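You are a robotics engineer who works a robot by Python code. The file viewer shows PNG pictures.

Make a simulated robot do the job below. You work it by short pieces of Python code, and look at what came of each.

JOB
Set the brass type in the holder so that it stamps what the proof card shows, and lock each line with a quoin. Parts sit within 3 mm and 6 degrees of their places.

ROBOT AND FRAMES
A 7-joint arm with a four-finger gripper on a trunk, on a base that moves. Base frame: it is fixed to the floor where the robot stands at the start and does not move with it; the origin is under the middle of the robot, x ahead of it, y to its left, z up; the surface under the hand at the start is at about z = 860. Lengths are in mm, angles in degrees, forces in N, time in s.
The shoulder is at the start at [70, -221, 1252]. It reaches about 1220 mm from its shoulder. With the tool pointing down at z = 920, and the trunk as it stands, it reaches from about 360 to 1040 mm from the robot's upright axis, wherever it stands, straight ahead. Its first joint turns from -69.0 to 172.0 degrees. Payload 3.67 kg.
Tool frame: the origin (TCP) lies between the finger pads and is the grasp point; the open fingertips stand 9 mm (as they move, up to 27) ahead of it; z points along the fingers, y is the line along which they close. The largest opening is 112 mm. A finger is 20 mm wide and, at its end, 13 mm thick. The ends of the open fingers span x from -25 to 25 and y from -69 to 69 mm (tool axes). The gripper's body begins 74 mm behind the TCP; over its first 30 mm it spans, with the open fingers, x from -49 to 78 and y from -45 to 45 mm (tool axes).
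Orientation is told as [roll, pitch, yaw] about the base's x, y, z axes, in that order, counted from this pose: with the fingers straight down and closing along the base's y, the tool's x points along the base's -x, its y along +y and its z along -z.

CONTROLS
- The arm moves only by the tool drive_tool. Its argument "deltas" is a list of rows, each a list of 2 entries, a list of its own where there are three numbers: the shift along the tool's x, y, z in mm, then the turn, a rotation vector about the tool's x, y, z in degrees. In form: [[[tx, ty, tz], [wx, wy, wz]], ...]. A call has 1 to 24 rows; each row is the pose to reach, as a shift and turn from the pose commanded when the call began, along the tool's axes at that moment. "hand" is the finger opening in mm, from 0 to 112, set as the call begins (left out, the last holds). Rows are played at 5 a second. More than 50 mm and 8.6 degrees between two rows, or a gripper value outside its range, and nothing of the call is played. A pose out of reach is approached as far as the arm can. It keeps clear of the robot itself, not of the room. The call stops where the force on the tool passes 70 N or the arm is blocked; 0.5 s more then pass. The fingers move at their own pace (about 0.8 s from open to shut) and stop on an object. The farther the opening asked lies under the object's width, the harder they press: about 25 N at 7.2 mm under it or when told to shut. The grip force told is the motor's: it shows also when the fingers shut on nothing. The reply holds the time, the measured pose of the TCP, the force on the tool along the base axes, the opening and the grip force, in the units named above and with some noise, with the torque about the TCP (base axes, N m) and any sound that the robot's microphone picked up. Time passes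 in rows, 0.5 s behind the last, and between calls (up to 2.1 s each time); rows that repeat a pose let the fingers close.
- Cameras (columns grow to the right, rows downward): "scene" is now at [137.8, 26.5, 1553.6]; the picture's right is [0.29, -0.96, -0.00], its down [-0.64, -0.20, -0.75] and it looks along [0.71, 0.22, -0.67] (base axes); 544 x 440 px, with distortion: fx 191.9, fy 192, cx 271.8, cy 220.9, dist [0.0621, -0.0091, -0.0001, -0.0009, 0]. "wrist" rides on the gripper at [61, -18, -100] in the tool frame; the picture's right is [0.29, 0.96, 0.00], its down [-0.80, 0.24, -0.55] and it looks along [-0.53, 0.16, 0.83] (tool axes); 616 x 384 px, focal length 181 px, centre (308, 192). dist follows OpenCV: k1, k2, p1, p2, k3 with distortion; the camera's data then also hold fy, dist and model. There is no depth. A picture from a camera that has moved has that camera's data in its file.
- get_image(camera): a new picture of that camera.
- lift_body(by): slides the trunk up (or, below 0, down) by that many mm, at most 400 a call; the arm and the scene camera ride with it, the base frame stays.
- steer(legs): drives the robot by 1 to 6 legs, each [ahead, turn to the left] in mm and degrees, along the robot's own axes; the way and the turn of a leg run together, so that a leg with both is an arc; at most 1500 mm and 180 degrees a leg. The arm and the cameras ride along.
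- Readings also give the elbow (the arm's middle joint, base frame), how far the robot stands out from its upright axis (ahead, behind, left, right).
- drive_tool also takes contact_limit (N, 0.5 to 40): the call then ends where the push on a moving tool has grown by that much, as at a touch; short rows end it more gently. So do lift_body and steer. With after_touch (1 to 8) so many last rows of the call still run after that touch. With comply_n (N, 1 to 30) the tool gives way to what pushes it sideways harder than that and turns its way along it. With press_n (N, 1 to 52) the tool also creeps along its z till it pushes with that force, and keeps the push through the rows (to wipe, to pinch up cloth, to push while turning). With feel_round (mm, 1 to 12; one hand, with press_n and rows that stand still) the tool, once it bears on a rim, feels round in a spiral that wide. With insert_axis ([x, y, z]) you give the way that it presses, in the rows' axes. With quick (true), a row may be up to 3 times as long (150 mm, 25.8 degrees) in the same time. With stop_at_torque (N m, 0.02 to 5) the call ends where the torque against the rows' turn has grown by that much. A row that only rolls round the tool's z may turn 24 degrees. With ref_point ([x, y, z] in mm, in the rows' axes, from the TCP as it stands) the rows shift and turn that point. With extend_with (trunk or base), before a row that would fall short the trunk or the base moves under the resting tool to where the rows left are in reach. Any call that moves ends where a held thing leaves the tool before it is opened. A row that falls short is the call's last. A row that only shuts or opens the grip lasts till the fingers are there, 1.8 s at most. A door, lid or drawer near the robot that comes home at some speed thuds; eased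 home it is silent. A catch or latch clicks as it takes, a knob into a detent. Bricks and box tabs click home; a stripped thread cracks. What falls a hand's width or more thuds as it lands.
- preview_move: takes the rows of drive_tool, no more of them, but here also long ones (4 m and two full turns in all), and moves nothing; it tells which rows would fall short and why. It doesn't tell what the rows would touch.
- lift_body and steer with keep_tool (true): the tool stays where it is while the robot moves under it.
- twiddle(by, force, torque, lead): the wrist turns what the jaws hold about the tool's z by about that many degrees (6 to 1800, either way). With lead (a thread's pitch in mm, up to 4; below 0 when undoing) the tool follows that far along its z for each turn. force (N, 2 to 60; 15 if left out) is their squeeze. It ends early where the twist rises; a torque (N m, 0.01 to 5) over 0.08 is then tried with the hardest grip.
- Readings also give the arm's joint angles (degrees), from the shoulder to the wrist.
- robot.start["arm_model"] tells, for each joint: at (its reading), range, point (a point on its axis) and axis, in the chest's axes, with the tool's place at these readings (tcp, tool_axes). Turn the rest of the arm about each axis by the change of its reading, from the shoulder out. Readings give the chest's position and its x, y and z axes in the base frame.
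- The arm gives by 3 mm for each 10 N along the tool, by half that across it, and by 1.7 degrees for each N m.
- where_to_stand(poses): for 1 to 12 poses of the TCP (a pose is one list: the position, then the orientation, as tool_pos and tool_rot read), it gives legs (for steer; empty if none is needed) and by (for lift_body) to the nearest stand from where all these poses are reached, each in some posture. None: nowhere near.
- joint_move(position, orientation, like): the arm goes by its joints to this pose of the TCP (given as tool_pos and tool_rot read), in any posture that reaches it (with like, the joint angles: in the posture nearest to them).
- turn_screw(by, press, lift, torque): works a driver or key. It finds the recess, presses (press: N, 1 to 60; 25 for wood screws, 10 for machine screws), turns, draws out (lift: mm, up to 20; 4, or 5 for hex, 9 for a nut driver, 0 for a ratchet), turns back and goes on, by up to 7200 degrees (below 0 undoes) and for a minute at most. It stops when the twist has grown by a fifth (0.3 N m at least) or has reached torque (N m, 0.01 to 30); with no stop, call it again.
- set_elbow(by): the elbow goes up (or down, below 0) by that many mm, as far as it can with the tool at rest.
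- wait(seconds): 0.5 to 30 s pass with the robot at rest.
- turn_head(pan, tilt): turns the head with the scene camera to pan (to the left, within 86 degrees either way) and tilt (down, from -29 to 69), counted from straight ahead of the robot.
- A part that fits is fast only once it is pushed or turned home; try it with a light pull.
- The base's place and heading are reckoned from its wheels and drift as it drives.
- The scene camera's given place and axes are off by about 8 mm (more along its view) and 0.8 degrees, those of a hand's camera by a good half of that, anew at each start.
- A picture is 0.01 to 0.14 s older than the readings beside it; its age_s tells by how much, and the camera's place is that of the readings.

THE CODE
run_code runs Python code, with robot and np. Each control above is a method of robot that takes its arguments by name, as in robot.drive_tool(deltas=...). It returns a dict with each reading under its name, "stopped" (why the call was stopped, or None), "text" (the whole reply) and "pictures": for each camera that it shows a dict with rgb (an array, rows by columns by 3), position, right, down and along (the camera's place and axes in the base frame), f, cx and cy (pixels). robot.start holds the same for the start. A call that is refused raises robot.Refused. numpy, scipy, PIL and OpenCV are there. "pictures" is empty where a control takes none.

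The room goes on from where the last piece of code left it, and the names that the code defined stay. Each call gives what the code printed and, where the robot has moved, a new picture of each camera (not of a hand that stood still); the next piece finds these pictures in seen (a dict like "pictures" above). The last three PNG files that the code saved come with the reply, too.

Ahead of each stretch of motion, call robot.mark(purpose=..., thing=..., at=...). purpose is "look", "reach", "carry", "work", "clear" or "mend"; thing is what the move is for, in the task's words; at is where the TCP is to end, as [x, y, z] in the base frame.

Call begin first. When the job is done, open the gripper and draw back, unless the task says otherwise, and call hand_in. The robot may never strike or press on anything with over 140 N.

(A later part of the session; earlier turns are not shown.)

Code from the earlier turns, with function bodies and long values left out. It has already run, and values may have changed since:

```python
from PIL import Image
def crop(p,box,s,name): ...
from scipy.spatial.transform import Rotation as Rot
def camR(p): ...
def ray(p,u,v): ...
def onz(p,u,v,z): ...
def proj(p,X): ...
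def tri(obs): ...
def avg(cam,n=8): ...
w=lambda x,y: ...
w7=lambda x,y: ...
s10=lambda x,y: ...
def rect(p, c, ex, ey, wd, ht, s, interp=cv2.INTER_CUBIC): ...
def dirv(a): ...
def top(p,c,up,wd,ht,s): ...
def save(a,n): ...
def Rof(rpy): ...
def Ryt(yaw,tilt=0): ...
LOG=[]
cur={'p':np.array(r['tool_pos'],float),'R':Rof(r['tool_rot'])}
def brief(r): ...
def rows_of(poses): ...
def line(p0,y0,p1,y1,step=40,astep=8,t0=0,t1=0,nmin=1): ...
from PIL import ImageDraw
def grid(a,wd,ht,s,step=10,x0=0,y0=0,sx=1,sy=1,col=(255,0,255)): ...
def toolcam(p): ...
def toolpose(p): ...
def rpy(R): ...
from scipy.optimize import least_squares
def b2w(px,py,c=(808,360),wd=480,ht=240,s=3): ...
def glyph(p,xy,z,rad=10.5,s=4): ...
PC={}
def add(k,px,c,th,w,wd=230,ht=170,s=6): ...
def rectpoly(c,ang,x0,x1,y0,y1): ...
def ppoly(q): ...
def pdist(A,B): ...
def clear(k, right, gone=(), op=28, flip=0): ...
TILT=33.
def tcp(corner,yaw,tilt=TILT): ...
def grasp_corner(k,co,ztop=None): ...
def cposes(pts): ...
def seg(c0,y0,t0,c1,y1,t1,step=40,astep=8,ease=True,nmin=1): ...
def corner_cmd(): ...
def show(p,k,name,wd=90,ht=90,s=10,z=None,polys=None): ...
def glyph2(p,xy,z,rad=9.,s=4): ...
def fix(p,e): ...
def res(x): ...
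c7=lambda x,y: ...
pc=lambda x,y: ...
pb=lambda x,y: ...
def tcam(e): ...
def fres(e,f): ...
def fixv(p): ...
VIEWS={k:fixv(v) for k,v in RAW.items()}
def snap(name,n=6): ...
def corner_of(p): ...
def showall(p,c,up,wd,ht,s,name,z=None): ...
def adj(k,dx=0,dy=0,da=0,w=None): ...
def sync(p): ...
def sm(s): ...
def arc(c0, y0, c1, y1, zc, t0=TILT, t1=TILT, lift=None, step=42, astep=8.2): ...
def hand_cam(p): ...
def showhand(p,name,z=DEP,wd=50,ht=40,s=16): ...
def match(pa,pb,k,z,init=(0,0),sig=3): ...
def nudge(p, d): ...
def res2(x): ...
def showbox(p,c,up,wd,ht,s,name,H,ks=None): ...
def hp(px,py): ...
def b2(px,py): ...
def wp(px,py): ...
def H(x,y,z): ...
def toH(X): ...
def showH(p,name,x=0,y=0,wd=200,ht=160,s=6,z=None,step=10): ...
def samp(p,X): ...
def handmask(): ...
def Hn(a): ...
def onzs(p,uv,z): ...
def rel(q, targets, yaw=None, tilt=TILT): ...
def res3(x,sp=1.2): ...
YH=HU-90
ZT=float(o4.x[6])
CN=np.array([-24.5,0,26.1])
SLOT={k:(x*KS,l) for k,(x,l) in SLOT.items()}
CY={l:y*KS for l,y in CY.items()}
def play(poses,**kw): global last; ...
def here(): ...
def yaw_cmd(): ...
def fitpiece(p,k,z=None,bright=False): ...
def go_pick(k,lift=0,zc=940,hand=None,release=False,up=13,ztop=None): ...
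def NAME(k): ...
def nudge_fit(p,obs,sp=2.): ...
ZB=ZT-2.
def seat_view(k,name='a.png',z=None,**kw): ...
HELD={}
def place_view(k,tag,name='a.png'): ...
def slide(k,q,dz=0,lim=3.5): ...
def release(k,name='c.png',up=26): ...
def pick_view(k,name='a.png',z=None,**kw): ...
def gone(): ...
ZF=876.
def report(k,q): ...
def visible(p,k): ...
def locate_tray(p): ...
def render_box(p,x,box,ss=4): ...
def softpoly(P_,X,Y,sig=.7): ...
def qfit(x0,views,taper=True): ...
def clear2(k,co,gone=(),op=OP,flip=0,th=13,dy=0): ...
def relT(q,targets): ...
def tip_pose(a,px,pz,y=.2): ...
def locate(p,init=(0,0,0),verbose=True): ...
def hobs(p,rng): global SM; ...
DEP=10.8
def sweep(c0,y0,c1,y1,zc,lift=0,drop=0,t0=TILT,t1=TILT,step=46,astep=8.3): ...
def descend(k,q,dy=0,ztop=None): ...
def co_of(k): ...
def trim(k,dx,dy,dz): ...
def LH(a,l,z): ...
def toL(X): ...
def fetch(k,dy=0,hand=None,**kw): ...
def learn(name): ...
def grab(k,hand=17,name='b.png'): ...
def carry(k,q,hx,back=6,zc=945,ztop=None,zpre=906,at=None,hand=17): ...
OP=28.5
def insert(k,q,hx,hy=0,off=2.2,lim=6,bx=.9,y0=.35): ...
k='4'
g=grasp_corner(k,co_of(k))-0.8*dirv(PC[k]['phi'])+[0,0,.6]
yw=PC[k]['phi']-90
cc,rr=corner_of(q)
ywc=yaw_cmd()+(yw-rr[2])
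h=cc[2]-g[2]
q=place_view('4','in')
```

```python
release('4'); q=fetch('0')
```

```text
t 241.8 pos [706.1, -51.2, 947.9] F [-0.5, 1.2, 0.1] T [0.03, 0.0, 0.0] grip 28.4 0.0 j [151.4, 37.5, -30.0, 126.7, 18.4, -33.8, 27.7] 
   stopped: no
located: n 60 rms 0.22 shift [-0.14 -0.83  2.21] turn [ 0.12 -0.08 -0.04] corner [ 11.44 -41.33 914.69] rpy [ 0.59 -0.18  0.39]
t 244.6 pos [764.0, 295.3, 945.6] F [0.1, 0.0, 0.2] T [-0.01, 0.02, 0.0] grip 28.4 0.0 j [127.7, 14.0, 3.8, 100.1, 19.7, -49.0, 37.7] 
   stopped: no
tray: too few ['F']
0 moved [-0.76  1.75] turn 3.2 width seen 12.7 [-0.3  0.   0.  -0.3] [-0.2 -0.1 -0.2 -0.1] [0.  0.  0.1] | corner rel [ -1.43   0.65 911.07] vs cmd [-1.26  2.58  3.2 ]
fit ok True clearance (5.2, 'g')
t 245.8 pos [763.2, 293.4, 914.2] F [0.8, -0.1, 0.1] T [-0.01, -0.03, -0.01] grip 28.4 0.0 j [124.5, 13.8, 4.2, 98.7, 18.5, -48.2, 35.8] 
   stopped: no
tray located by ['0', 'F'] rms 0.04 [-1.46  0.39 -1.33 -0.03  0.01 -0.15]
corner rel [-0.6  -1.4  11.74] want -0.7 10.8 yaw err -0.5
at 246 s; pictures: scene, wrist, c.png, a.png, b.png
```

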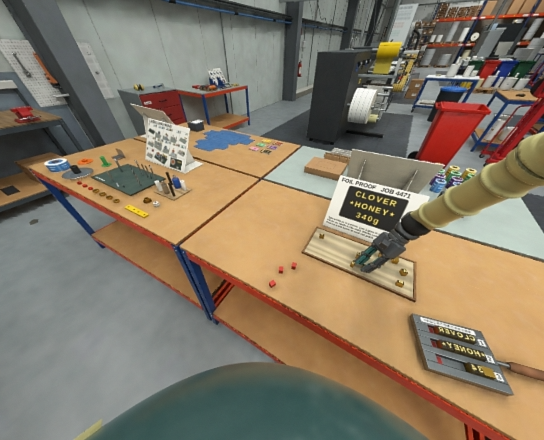

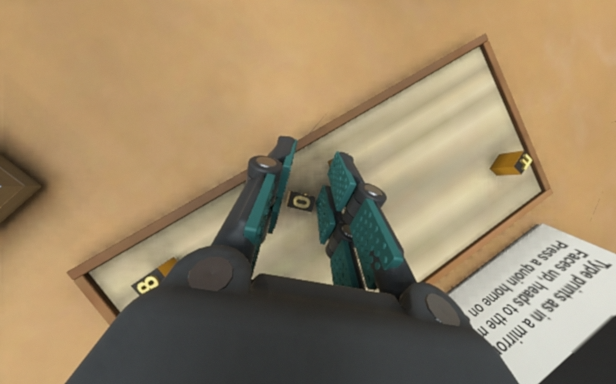

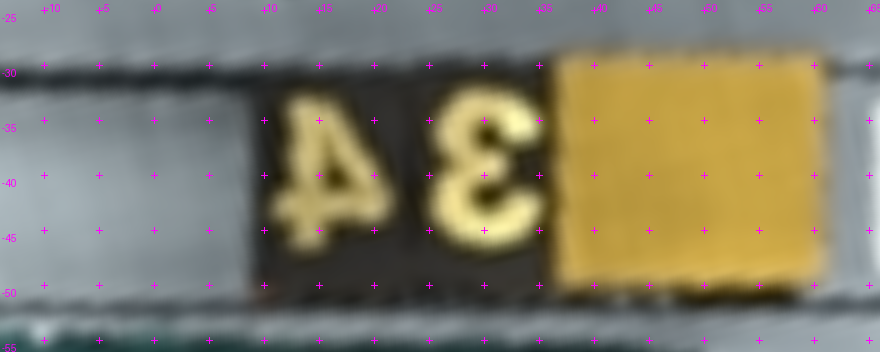

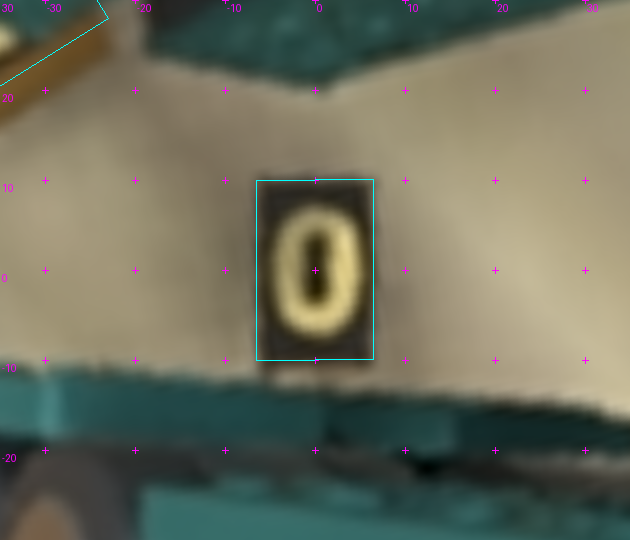

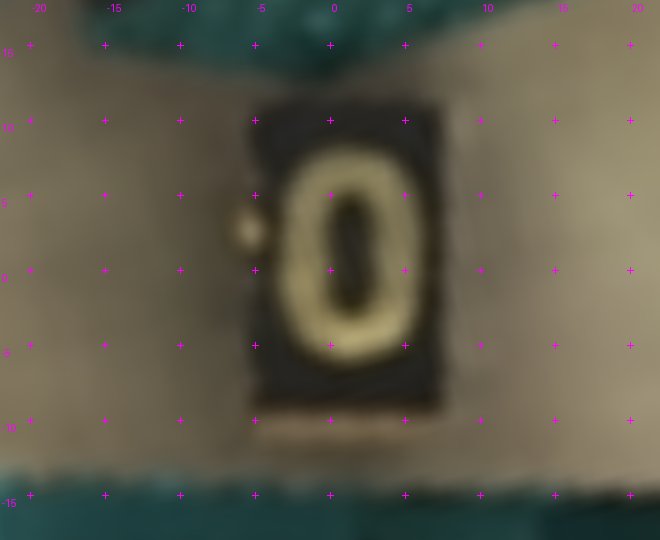

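```python
if carry('0',q,1.1,back=6):
    HELD['dep']=11.4; q=place_view('0','over')
```

```text
t 246.6 pos [763.0, 293.8, 913.9] F [-0.7, 0.4, 0.2] T [-0.02, 0.06, 0.0] grip 21.4 12.0 j [124.5, 13.8, 4.3, 98.7, 18.6, -48.2, 35.8] 
   stopped: no
    ['mean force: [0.05, 0.34, 0.29]']
t 248.9 pos [728.7, 136.6, 981.4] F [-0.7, 2.3, -0.2] T [-0.03, 0.02, 0.01] grip 17.3 0.1 j [141.3, 24.4, -8.4, 118.4, 19.8, -40.7, 34.9] 
   stopped: stopped in row 10: the held thing left the tool; the commanded pose is now the measured on
at 249 s; pictures: scene, wrist, b.png
```

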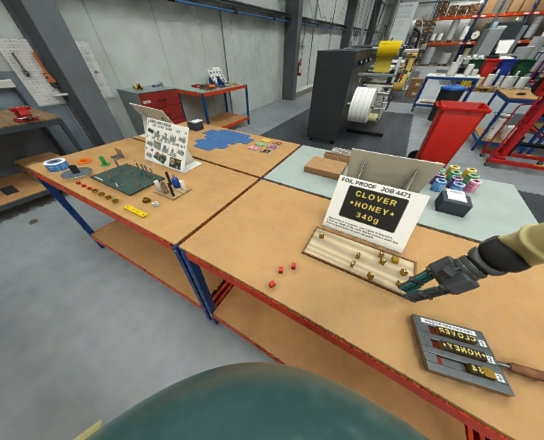

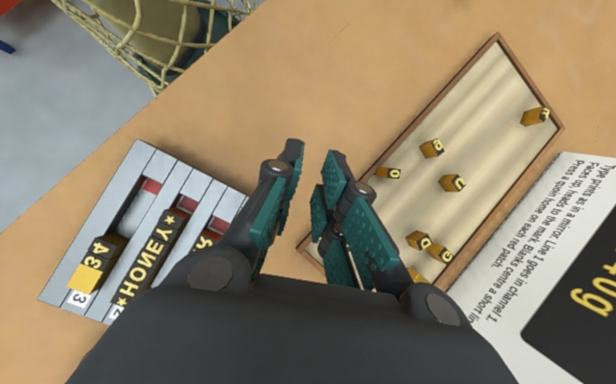

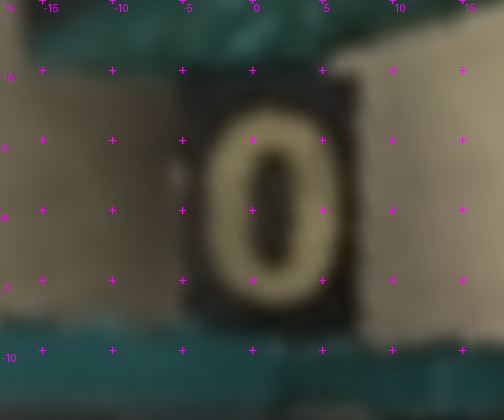

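```python
p=snap('lost0',8); q=locate(p); VIEWS['lost0']=q
crop(p,(340,110,500,290),6,'a.png')
s=avg('scene',6); crop(s,(330,235,430,305),10,'b.png')
print(onz(q,394,173,ZT))
print([(l['t'],l['grip_width'],l['grip_force']) for l in LOG if l['grip_force']>8 and 'mean force' in l['text']])
```

```text
located: n 54 rms 0.14 shift [ 1.74  0.71 -1.91] turn [-0.33  0.02 -0.06] corner [-119.38   98.85  943.53] rpy [ 0.25 -0.32 15.5 ]
[755.26 260.42 890.87]
[(128.3, 21.2, 12.5), (142.8, 20.9, 12.2), (158.6, 21.3, 12.4), (172.0, 21.2, 12.2), (184.0, 20.9, 12.3), (196.4, 21.2, 12.2), (207.1, 21.3, 12.5), (220.4, 21.0, 12.1), (235.1, 21.0, 12.5), (246.6, 21.4, 12.0)]
at 249 s; pictures: a.png, b.png
```

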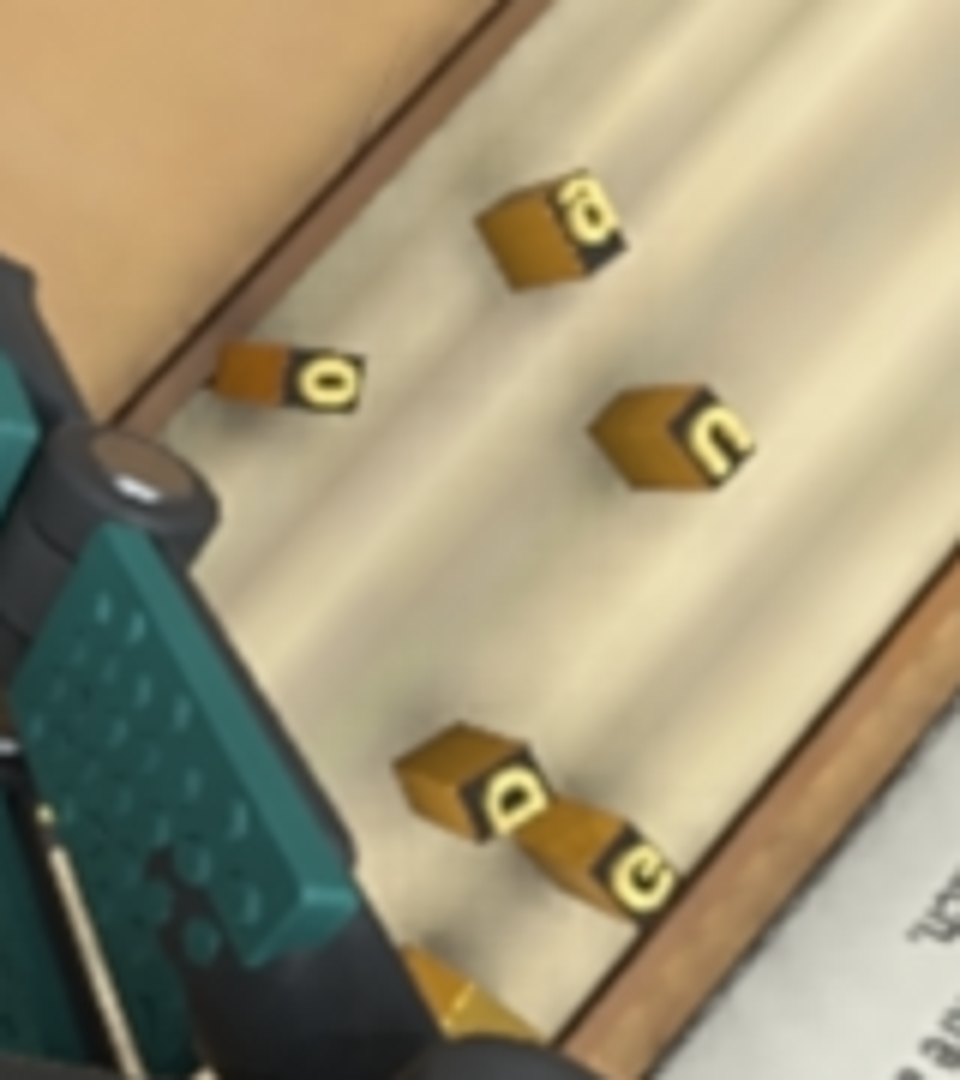

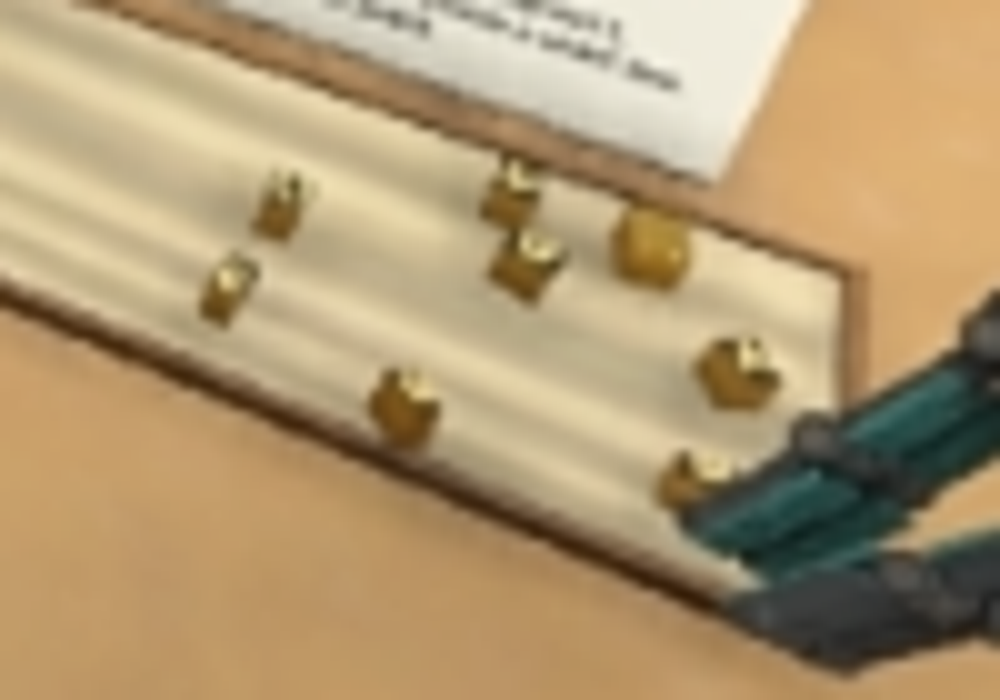

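```python
PC['0']['xy']=onz(q,394.3,173.3,ZT)[:2]; a=onz(q,400,173.5,ZB); b=onz(q,388,172.7,ZB); PC['0']['phi']=float(np.degrees(np.arctan2(*(a-b)[1::-1]))); PC['0']['w']=12.7
print(PC['0'])
def drawbox(p,k,box,s,name,h=21,z=None):
    o=PC[k]; z=z or ZB; im=Image.fromarray(np.asarray(p['rgb']).astype(np.uint8)).crop(box); im=im.resize((im.width*s,im.height*s),Image.BICUBIC); d=ImageDraw.Draw(im)
    T_=[np.r_[x,z] for x in ppoly(o)]; B_=[np.r_[x,z-h] for x in ppoly(o)]
    f=lambda X: tuple((proj(p,np.array(X))[0]+.5-box[:2])*s)
    for L in(T_,B_): d.line([f(x) for x in L+L[:1]],fill=(0,255,255))
    for u,v in zip(T_,B_): d.line([f(u),f(v)],fill=(0,255,255))
    im.save(name)
drawbox(q,'0',(360,150,420,195),16,'a.png')
show(q,'0','b.png',wd=90,ht=90,s=8,z=ZB)
crop(VIEWS['at0'],(460,20,520,70),10,'c.png')
```

```text
{'xy': array([755.76, 260.67]), 'phi': 65.90427469759706, 'w': 12.7, 'd': 20.0}
at 249 s; pictures: a.png, b.png, c.png
```

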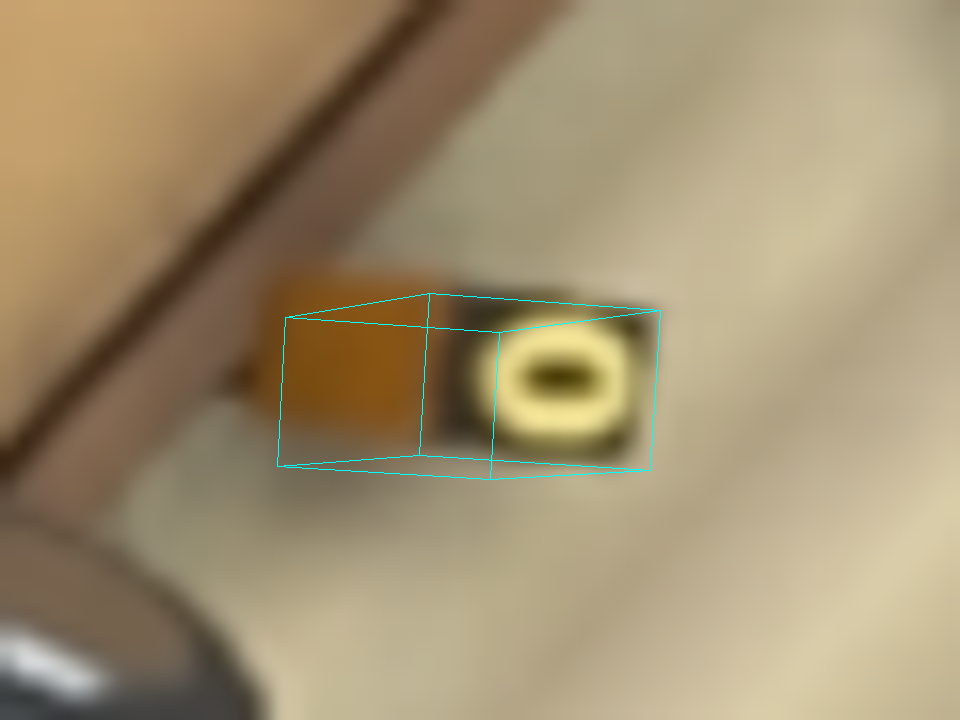

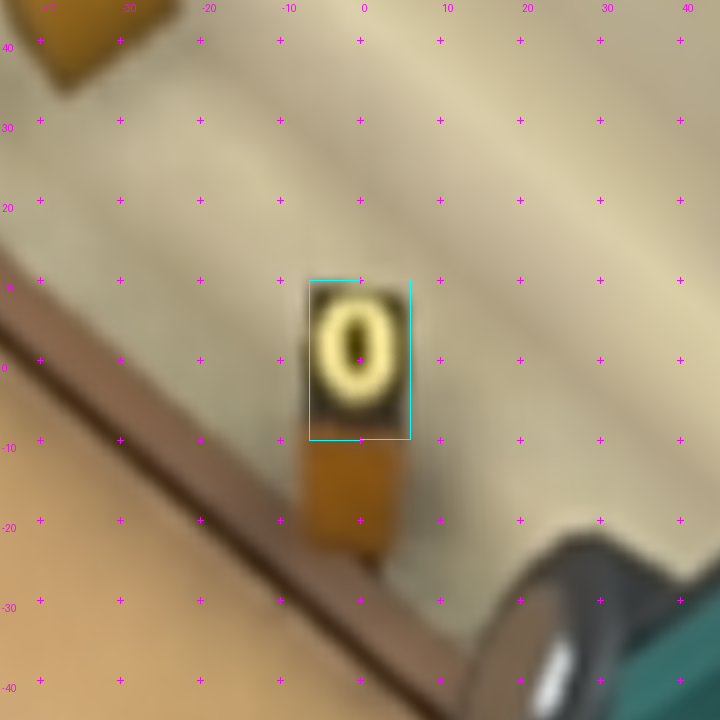

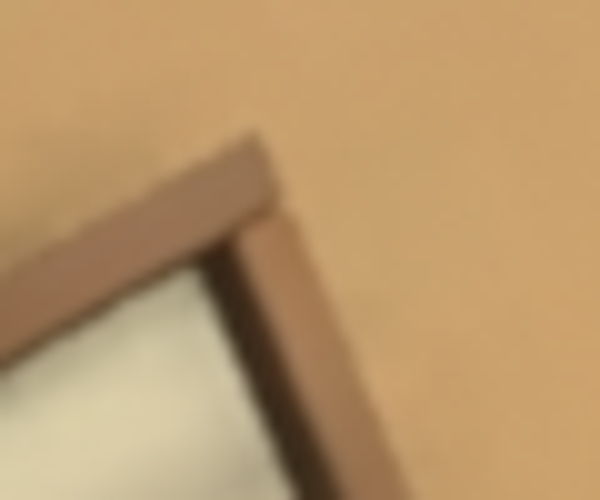

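```python
pxs={'HL':(657,303),'HR':(642,462),'TL':(455,278),'TR':(440,440),'FL':(272,262),'FR':(253,420)}
mod={'HL':(-6.35,10,0),'HR':(6.35,10,0),'TL':(-6.35,-10,0),'TR':(6.35,-10,0),'FL':(-6.35,-10,-21),'FR':(6.35,-10,-21)}
def pose0(v): return np.array(v[:3]),Rot.from_euler('ZXY',v[3:6],degrees=True).as_matrix()
def resf(v):
    c,R=pose0(v); r=[]
    for k_,uv in pxs.items(): r+=list((proj(q,c+R@np.array(mod[k_]))[0]-(np.array(uv)/16+[360,150]-.5))/.4)
    feet=[(c+R@np.array([sx*6.35,sy*10,-21]))[2] for sx in(-1,1) for sy in(-1,1)]
    r.append((min(feet)-(ZB-21))/.5); return np.array(r)
o=least_squares(resf,[755,260,ZB,-24,-10,0]); print(o.x.round(1),resf(o.x).round(1)); print(np.sqrt(np.diag(np.linalg.inv(o.jac.T@o.jac))).round(1))
c,R=pose0(o.x); print([ (sx,sy,(c+R@np.array([sx*6.35,sy*10,-21])).round(1)) for sx in(-1,1) for sy in(-1,1)])
# rim height from the tray's near-left corner in three views
for nm in ['at0','pre0','lost0','pre4','at4']:
    print(nm,VIEWS[nm]['position'].round(0))
crop(VIEWS['lost0'],(470,15,530,65),10,'a.png'); crop(s,(362,266,380,286),40,'b.png')
```

```text
[754.7 260.3 891.  -24.3 -10.5   7.1] [ 0.7 -0.6 -1.1 -0.4  0.9 -0.2 -0.8  0.3  0.4  1.  -0.1  0.   0.1]
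[0.2 0.4 0.5 1.4 1.5 1.5]
[(-1, -1, array([741.1, 251.7, 873.1])), (-1, 1, array([749.1, 269.6, 869.4])), (1, -1, array([752.4, 246.2, 871.5])), (1, 1, array([760.5, 264.1, 867.9]))]
at0 [ 758.  276. 1035.]
pre0 [ 757.  279. 1065.]
lost0 [ 719.  122. 1098.]
pre4 [ 807.  246. 1065.]
at4 [ 804.  244. 1035.]
at 249 s; pictures: a.png, b.png
```

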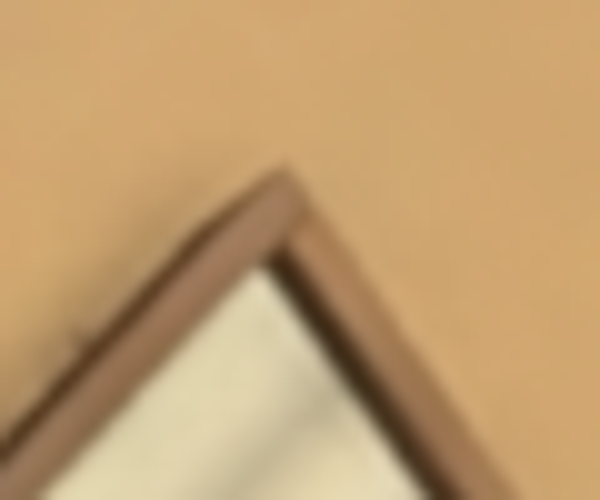

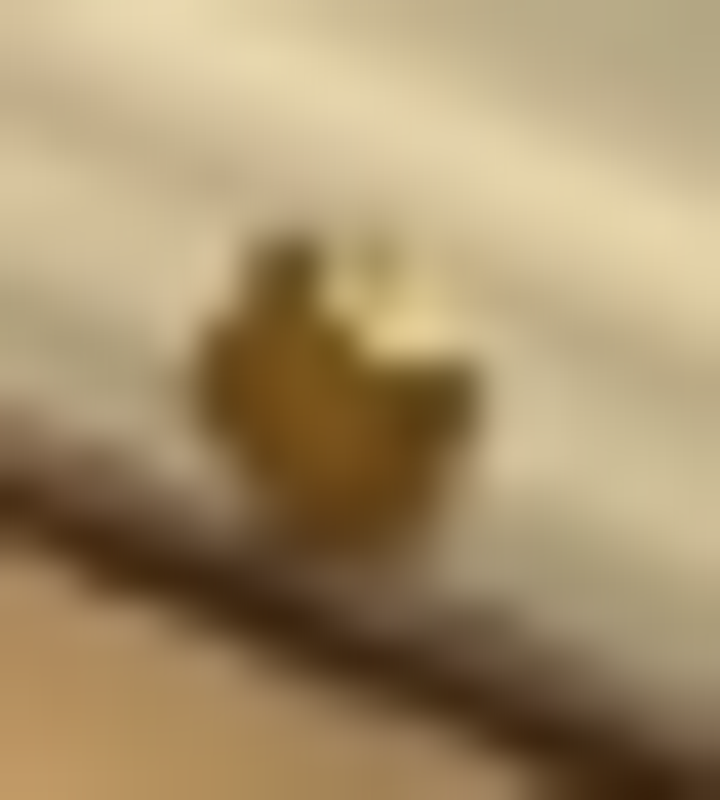

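```python
def blend(pa,pb,step=40,astep=7.5,arcz=0):
    Ra,Rb=pa[1],pb[1]; rv=Rot.from_matrix(Rb@Ra.T).as_rotvec(); ca=pa[0]+Ra@CN; cb=pb[0]+Rb@CN
    for n in range(2,40):
        s_=np.arange(1,n+1)/n; u=.4*s_+.6*sm(s_); u[-1]=1; out=[]
        for a in u:
            R=Rot.from_rotvec(rv*a).as_matrix()@Ra; out.append((ca+(cb-ca)*a+[0,0,arcz*np.sin(np.pi*a)]-R@CN,R))
        Q=[pa]+out
        if max(np.linalg.norm(a[0]-b[0]) for a,b in zip(Q,Q[1:]))<step and max(np.degrees(Rot.from_matrix(a[1].T@b[1]).magnitude()) for a,b in zip(Q,Q[1:]))<astep: return out
Z0=o.x.copy()
def grip0(v,up=0,co=-0.8):
    c,R=pose0(v); Rh=R@Ryt(0,TILT); return c+R@np.array([co,0,-(DEP-2)+up])-Rh@CN,Rh
pre=grip0(Z0,DEP+17); robot.mark(purpose="mend",thing="type 0",at=grip0(Z0)[0].round().tolist())
P_=blend(here(),pre,arcz=10); play(P_,hand=OP)
p=snap('re0',8); q2=locate_tray(p); showhand(p,'a.png',z=-19,wd=60,ht=50,s=12)
```

```text
t 250.4 pos [759.8, 269.5, 943.9] F [-0.7, 0.6, 0.0] T [-0.02, -0.01, -0.01] grip 28.5 0.0 j [124.7, 13.6, 1.7, 96.1, 19.3, -61.9, 43.2] 
   stopped: no
tray: too few ['F']
at 250 s; pictures: scene, wrist, a.png
```

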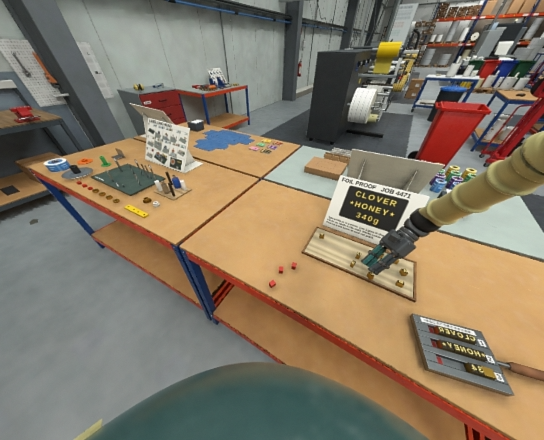

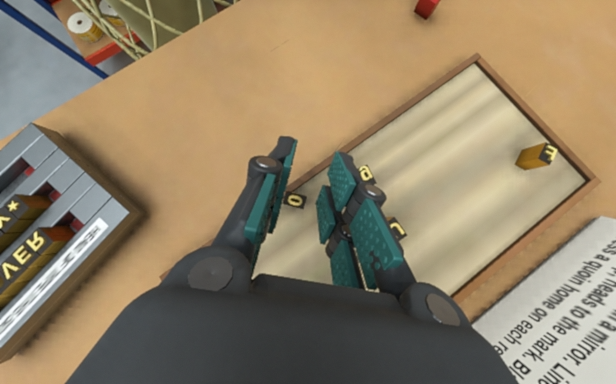

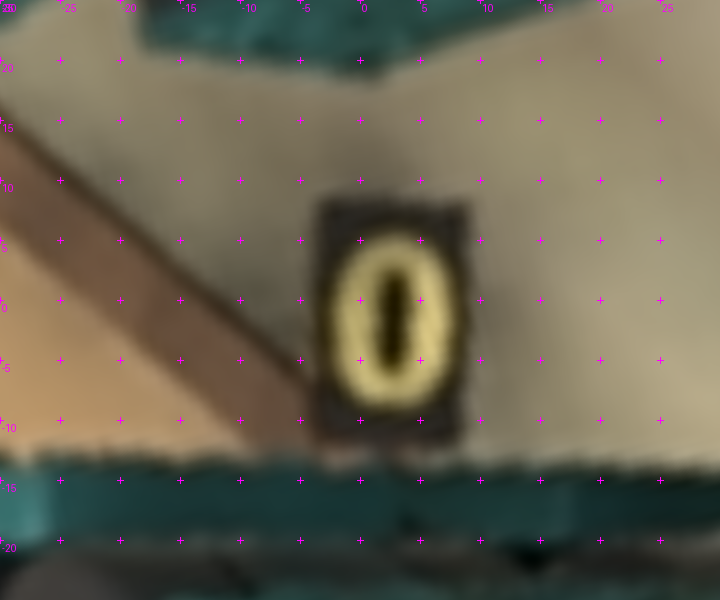

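```python
q2=locate(p); hc=hand_cam(p); print(hc['position'])
uv2=proj(hc,np.array([2.7,-1.7,-19.]))[0]  # glyph centre
X,e=tri([(VIEWS['lost0'],360+558/16-.5,150+378/16-.5),(q2,*uv2)]); print(X,e)
c_,R_=pose0(Z0); cc=corner_of(q2)[0]; Rl=q2['tR']@Ryt(0,TILT).T
print('glyph centre in hand frame',Rl.T@(X-cc),'model',Rl.T@(c_+R_@[0,0,1.6]-cc), 'cmd offset',Rl.T@(cc-corner_cmd()))
```

```text
located: n 27 rms 0.37 shift [0.58 0.47 0.7 ] turn [-0.09 -0.08 -0.09] corner [-204.13  199.77  909.32] rpy [-13.53   6.37  17.89]
[ -5.83 -18.42 154.51]
[756.69 259.42 892.11] [array([-0.1,  1.2]), array([ 0.3, -1.5])]
glyph centre in hand frame [  1.2   -1.9  -17.84] model [ -0.81  -1.7  -17.61] cmd offset [1.63 1.68 0.21]
at 250 s; pictures: none, as the robot has not moved
```

```python
Rl=cur['R']@Ryt(0,TILT).T; c0=corner_cmd(); Rn=Rl@Rot.from_euler('z',-1.2,degrees=True).as_matrix()@Ryt(0,TILT)
play([(c0+Rl@np.array([1.5,-1.8,-28*f])-Rn@CN,Rn) for f in(.28,.7,.96,1)],contact_limit=4)
p=snap('at0b',8); showhand(p,'b.png',z=DEP-2,wd=44,ht=36,s=15); q2=locate(p)
c_,R_=pose0(Z0); print((q2['tR']@Ryt(0,TILT).T).T@(X-corner_of(q2)[0]))
```

```text
t 252.1 pos [754.9, 262.9, 917.3] F [-0.3, -0.6, -0.3] T [0.02, 0.02, -0.03] grip 28.5 0.1 j [123.0, 14.1, 1.6, 96.9, 19.8, -59.0, 42.5] 
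   stopped: no
located: n 19 rms 0.17 shift [0.25 0.21 0.16] turn [-0.04 -0.08 -0.06] corner [-202.52  190.58  883.23] rpy [-13.32   5.89  16.97]
[0.45 2.22 9.54]
at 252 s; pictures: scene, wrist, b.png
```

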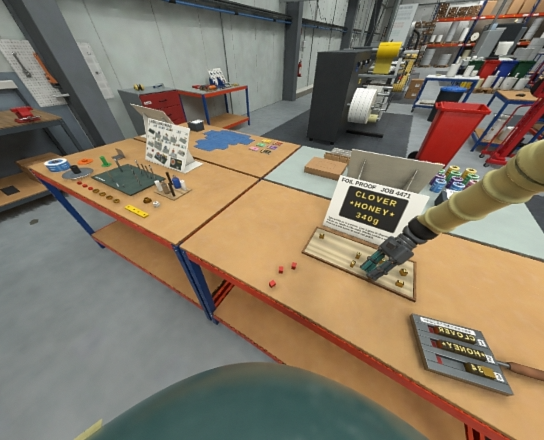

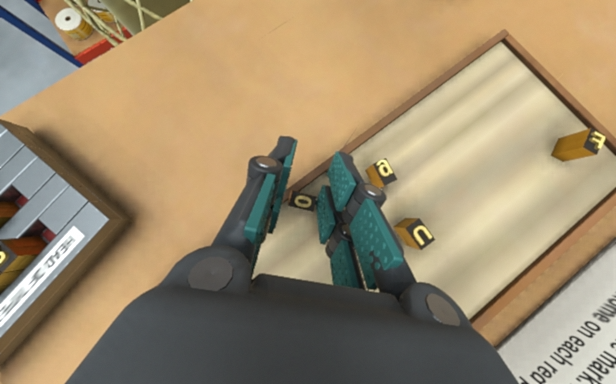

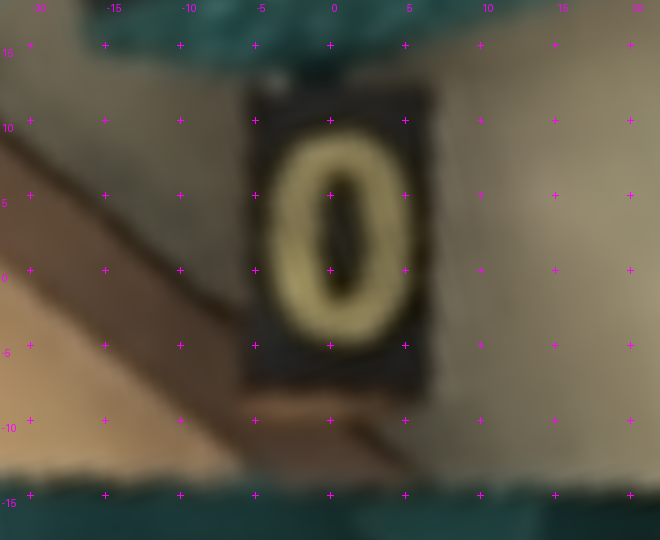

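```python
c0=corner_cmd(); play([(c0+Rl@np.array([-.2,1.9,-1.1])-Rn@CN,Rn)])
p=snap('at0c',8); showhand(p,'a.png',z=DEP-2,wd=44,ht=36,s=15); q2=locate(p); print((q2['tR']@Ryt(0,TILT).T).T@(X-corner_of(q2)[0]))
HELD['dep']=11; print(grab('0',16))
```

```text
t 252.6 pos [755.2, 263.8, 915.3] F [0.2, 0.7, -1.0] T [0.01, -0.01, -0.04] grip 28.5 0.0 j [122.7, 14.0, 1.7, 96.6, 19.9, -59.0, 42.5] 
   stopped: no
located: n 18 rms 0.18 shift [-0.84 -0.69 -0.25] turn [ 0.   -0.13 -0.07] corner [-203.07  191.25  880.56] rpy [-13.46   5.93  16.83]
[ 0.36  0.89 12.03]
t 253.4 pos [755.5, 263.8, 915.8] F [0.3, -0.1, 1.3] T [-0.06, -0.07, 0.03] grip 21.1 15.0 j [122.7, 14.0, 1.7, 96.6, 19.9, -59.1, 42.6] 
   stopped: no
    ['mean force: [0.0, 0.27, 0.06]']
True
at 253 s; pictures: scene, wrist, a.png, b.png
```

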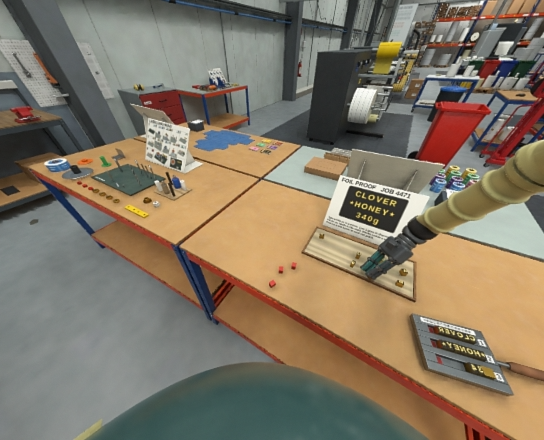

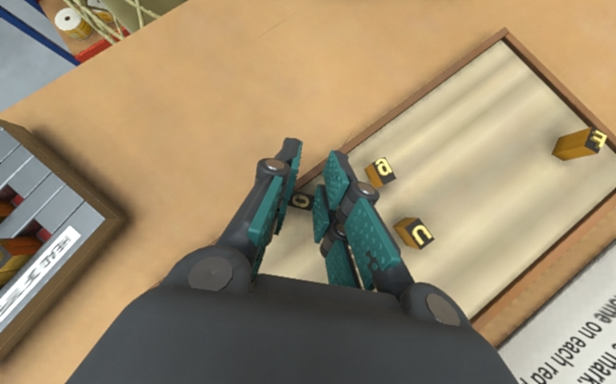

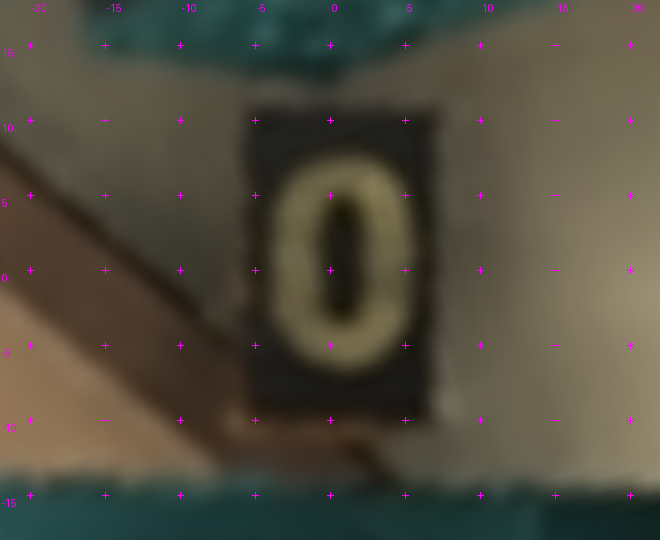

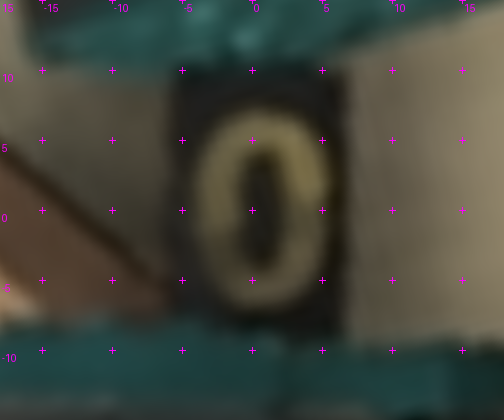

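```python
HELD['dep']=11.3; HELD['x']=0.5; x,l=SLOT['0']
robot.mark(purpose="carry",thing="type 0",at=tcp(H(x-.5,CY[l],887),YH)[0].round().tolist())
def smoothpath(start,end,lift,drop,step=34,astep=7):
    # one rounded path: up, across, down; corner point follows a spline, turning in the middle part
    from scipy.interpolate import CubicSpline
    Ra,Rb=start[1],end[1]; ca=start[0]+Ra@CN; cb=end[0]+Rb@CN; rv=Rot.from_matrix(Rb@Ra.T).as_rotvec(); Z=np.array([0,0,1.])
    for n in range(5,60):
        out=[(ca+Z*lift*f-Ra@CN,Ra) for f in(.12,.45,.8)]
        for a in np.arange(1,n+1)/n:
            u=sm(a)*.85+.15*a; R=Rot.from_rotvec(rv*u).as_matrix()@Ra
            c=ca+Z*lift+(cb+Z*drop-ca-Z*lift)*u+Z*14*np.sin(np.pi*a); out.append((c-R@CN,R))
        out+=[(cb+Z*drop*.3-Rb@CN,Rb),end]; Q=[start]+out
        if max(np.linalg.norm(a[0]-b[0]) for a,b in zip(Q,Q[1:]))<step and max(np.degrees(Rot.from_matrix(a[1].T@b[1]).magnitude()) for a,b in zip(Q,Q[1:]))<astep: return out
P_=smoothpath(here(),tcp(H(x-6-.5,CY[l],906),YH),36,16,step=40); print(len(P_))
r=play(P_)
if not r['stopped']: PC['0']['gone']=True; q=place_view('0','over')
```

```text
16
t 257.1 pos [698.1, -39.0, 939.3] F [0.3, -0.9, -0.4] T [-0.01, -0.01, 0.01] grip 21.1 14.7 j [149.8, 37.6, -28.1, 127.4, 18.9, -32.5, 28.1] 
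   stopped: no
located: n 57 rms 0.22 shift [ 0.99  0.44 -0.68] turn [ 0.1  -0.03  0.  ] corner [ -3.07 -40.68 905.26] rpy [0.12 0.21 0.54]
at 257 s; pictures: scene, wrist, a.png
```

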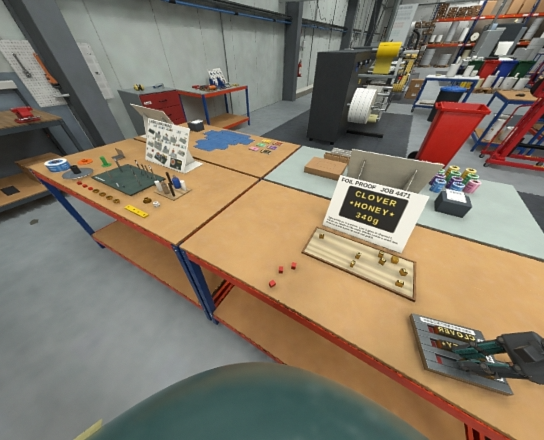

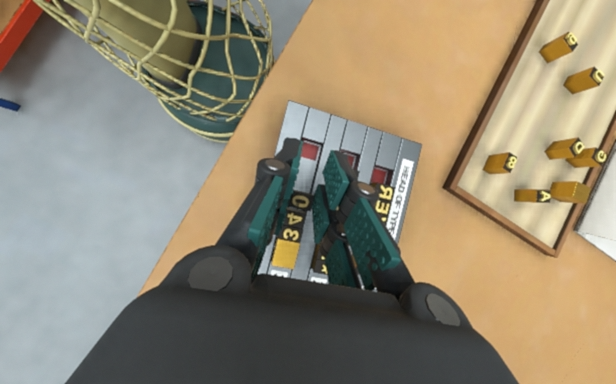

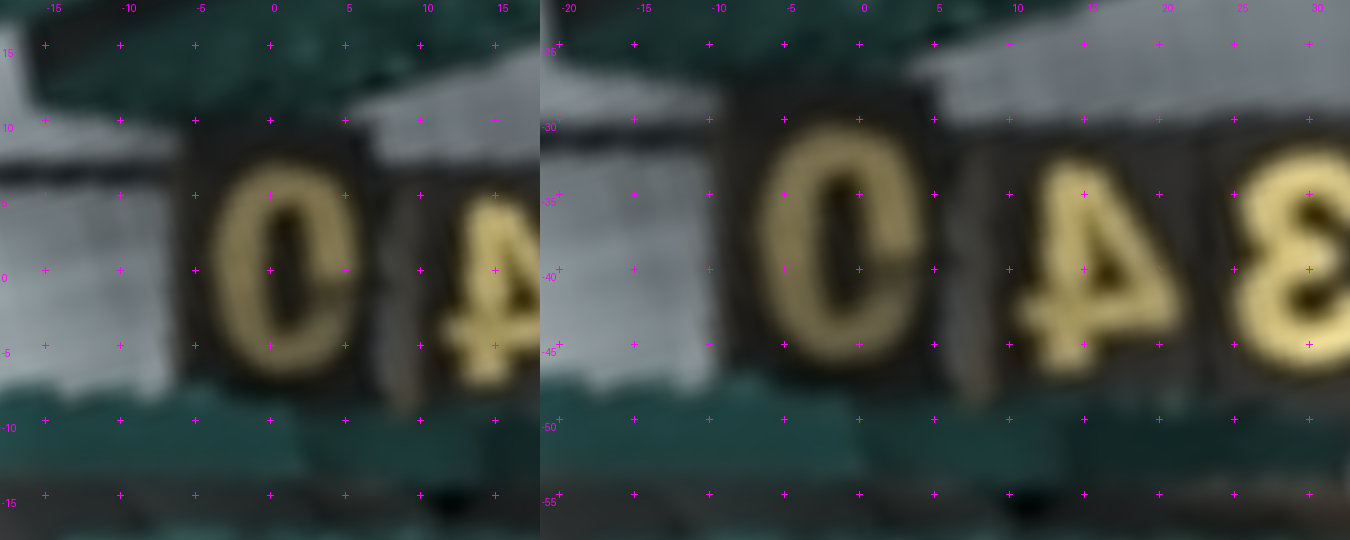

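```python
def insert(k,q,hx,hy=0,off=2.2,lim=6,bx=.9,y0=.35,tilt=TILT):
    HELD['x']=hx; x,l=SLOT[k]; x+=bx-hx; c=toH(corner_of(q)[0]); y=CY[l]-hy+y0; y-=np.clip(.4*(c[1]-y),-.3,.3); zs=ZF+22-HELD['dep']; ze=max(zs,886.5)
    yw=yaw_cmd()-np.clip(corner_of(q)[1][2]-YH,-1.5,1.5)*.6
    return play(rel(q,[H(x-off,y,zs+13),H(x-off,y,zs+9.5),H(x-off,y,zs+6.5),H(x-1.2,y,ze+3),H(x-.2,y,ze+1.3),H(x,y,ze)],yaw=yw,tilt=tilt),contact_limit=lim)
insert('0',q,0.1,bx=.5,y0=.35,tilt=30.2); q=place_view('0','in'); report('0',q)
```

```text
t 258.6 pos [700.3, -41.7, 922.4] F [-1.1, -0.7, -0.4] T [-0.01, 0.04, 0.0] grip 21.1 14.6 j [147.8, 37.7, -27.2, 127.5, 19.1, -28.6, 27.9] 
   stopped: no
located: n 61 rms 0.18 shift [-1.07  0.27  1.73] turn [ 0.14 -0.03 -0.  ] corner [  1.92 -39.32 888.64] rpy [ 0.25 -2.63  0.12]
0 centre now 2.0 want 1.7, y off 0.7, bottom 877.9
at 259 s; pictures: scene, wrist, a.png
```

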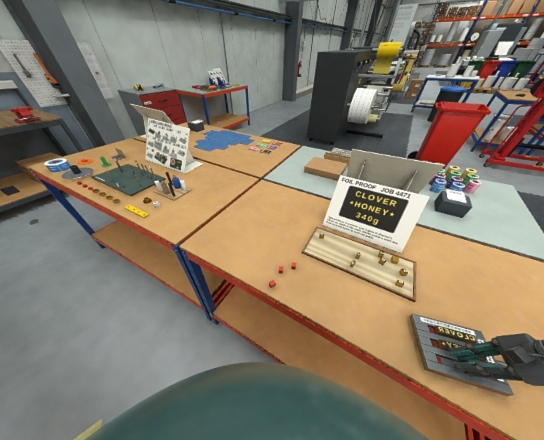

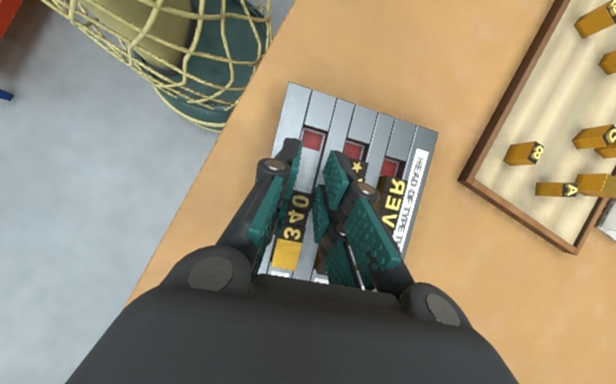

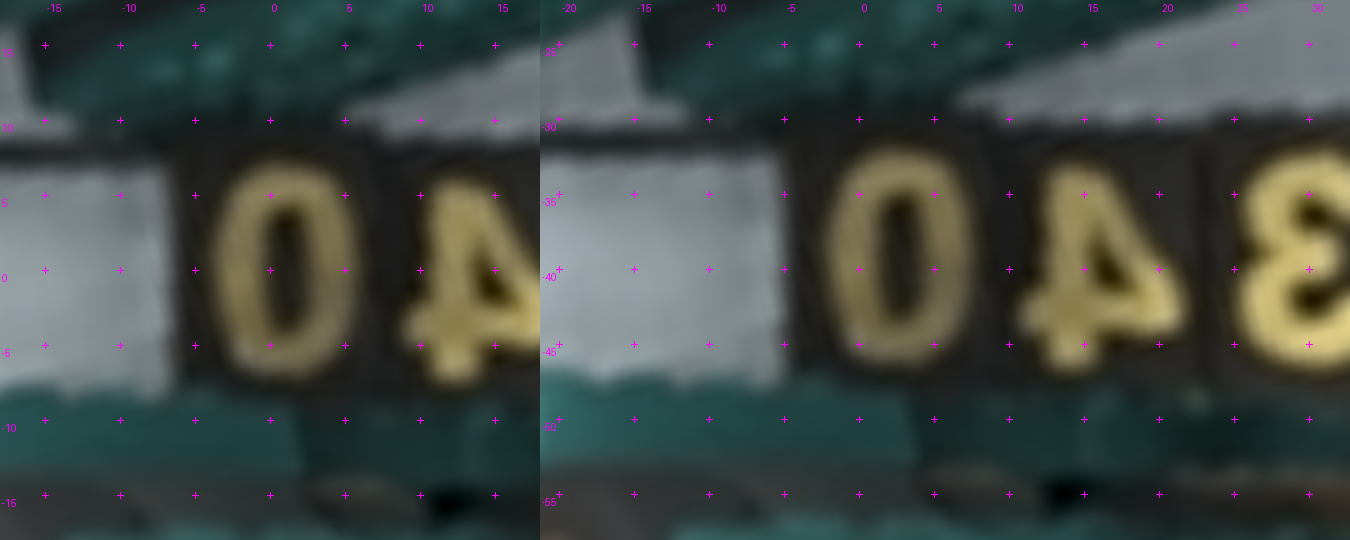

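```python
play([(cur['p']+[0,0,-1.5],cur['R'])],contact_limit=4)
release('0'); q=fetch('g')
```

```text
t 259.6 pos [699.3, -39.9, 922.1] F [0.5, 0.8, 1.2] T [-0.01, 0.01, 0.0] grip 21.1 14.3 j [147.7, 37.8, -27.1, 127.5, 19.1, -28.4, 27.9] 
   stopped: stopped in row 1: the force on the tool changed by as much as was asked; the commanded pos
t 261.5 pos [701.5, -42.5, 948.9] F [0.4, 0.4, 0.6] T [-0.02, 0.0, 0.0] grip 28.2 0.0 j [151.0, 37.0, -29.0, 127.5, 19.1, -33.1, 28.2] 
   stopped: no
located: n 58 rms 0.20 shift [ 0.69 -1.99  0.53] turn [ 0.14 -0.07  0.09] corner [  1.3  -39.62 913.83] rpy [ 0.35 -0.02  0.18]
t 265.2 pos [747.4, 337.9, 943.0] F [0.8, -1.1, -0.2] T [0.0, 0.0, -0.01] grip 28.2 0.0 j [130.7, 22.6, 12.1, 115.1, 50.2, -10.6, 55.2] 
   stopped: no
tray: too few ['F']
g moved [-0.89  0.85] turn 0.7 width seen 12.9 [-0.1  0.1 -0.1 -0.2] [-0.1  0.   0.  -0.2] [ 0.   0.  -0.1] | corner rel [ -0.38   1.29 909.55] vs cmd [0.42 0.83 1.67]
fit ok True clearance (18.3, 'U')
t 266.4 pos [746.3, 337.6, 913.4] F [-0.7, -0.3, 0.2] T [0.01, 0.02, -0.03] grip 28.2 0.1 j [126.8, 24.6, 14.2, 114.1, 49.6, -8.3, 53.0] 
   stopped: no
tray located by ['g', 'F'] rms 0.03 [ 1.58 -0.76 -0.29 -0.   -0.   -0.13]
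corner rel [ 0.61  0.7  13.02] want -0.7 10.8 yaw err -0.1
at 266 s; pictures: scene, wrist, c.png, a.png, b.png
```

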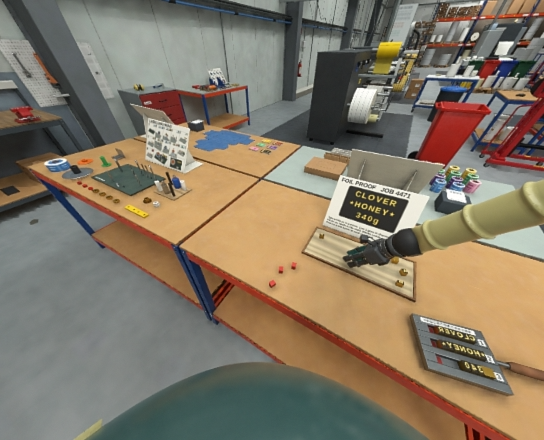

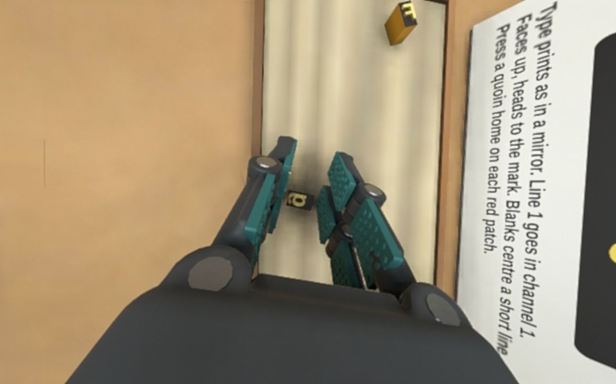

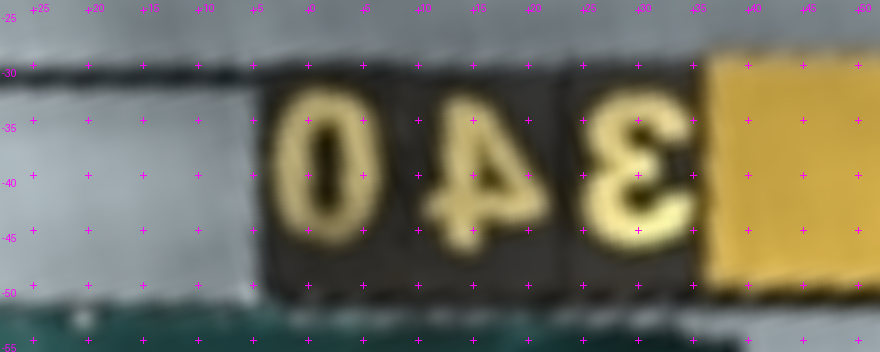

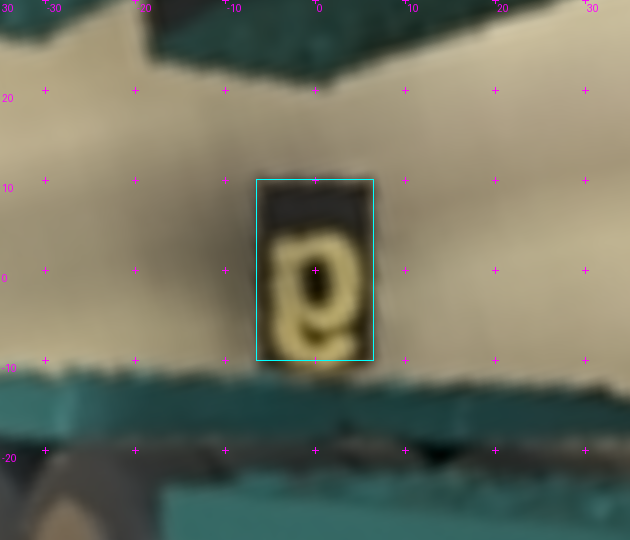

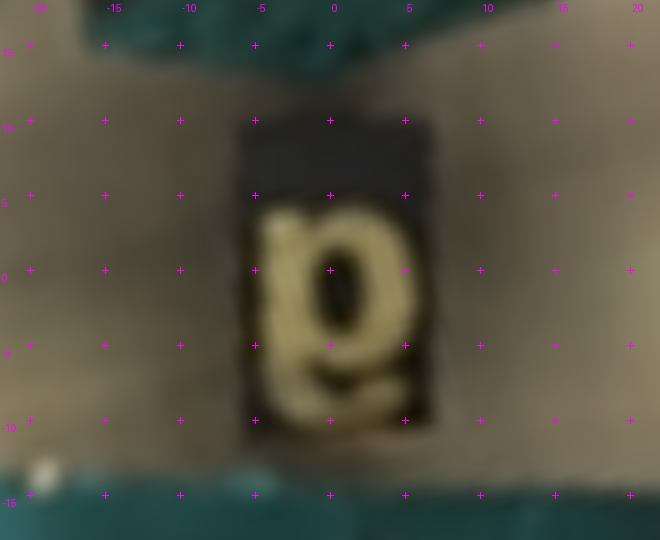

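```python
def carry2(k,hx,dep,back=6,hand=16,zpre=906,lift=36):
    HELD['dep']=dep; HELD['x']=hx; x,l=SLOT[k]
    if not grab(k,hand): print('GRIP NOT CONFIRMED'); return False
    robot.mark(purpose="carry",thing=NAME(k),at=tcp(H(x-hx,CY[l],887),YH)[0].round().tolist())
    P_=smoothpath(here(),tcp(H(x-back-hx,CY[l],zpre),YH),lift,16,step=44,astep=8.2)
    while P_:
        r=play(P_[:24]); P_=P_[24:]
        if r['stopped']: return False
    PC[k]['gone']=True; return True
SLOT['g']=(-11.9,3); SLOT['B1']=(-31.2,3)
if carry2('g',0.4,12.4): q=place_view('g','over')
```

```text
t 267.2 pos [746.6, 338.4, 915.2] F [-0.1, 0.5, 0.3] T [0.01, 0.03, -0.02] grip 21.4 14.4 j [126.9, 24.6, 14.2, 114.1, 49.6, -8.4, 53.0] 
   stopped: no
    ['mean force: [-0.06, -0.3, 0.23]']
t 271.1 pos [688.7, -30.4, 939.4] F [-0.3, 0.3, 0.2] T [0.01, -0.04, 0.0] grip 21.4 14.8 j [149.8, 37.7, -27.1, 128.7, 19.8, -30.8, 28.1] 
   stopped: no
located: n 45 rms 0.19 shift [ 0.43 -0.87  1.12] turn [ 0.07 -0.07  0.05] corner [-15.84 -39.85 905.14] rpy [0.43 0.29 0.24]
at 271 s; pictures: scene, wrist, b.png, a.png
```

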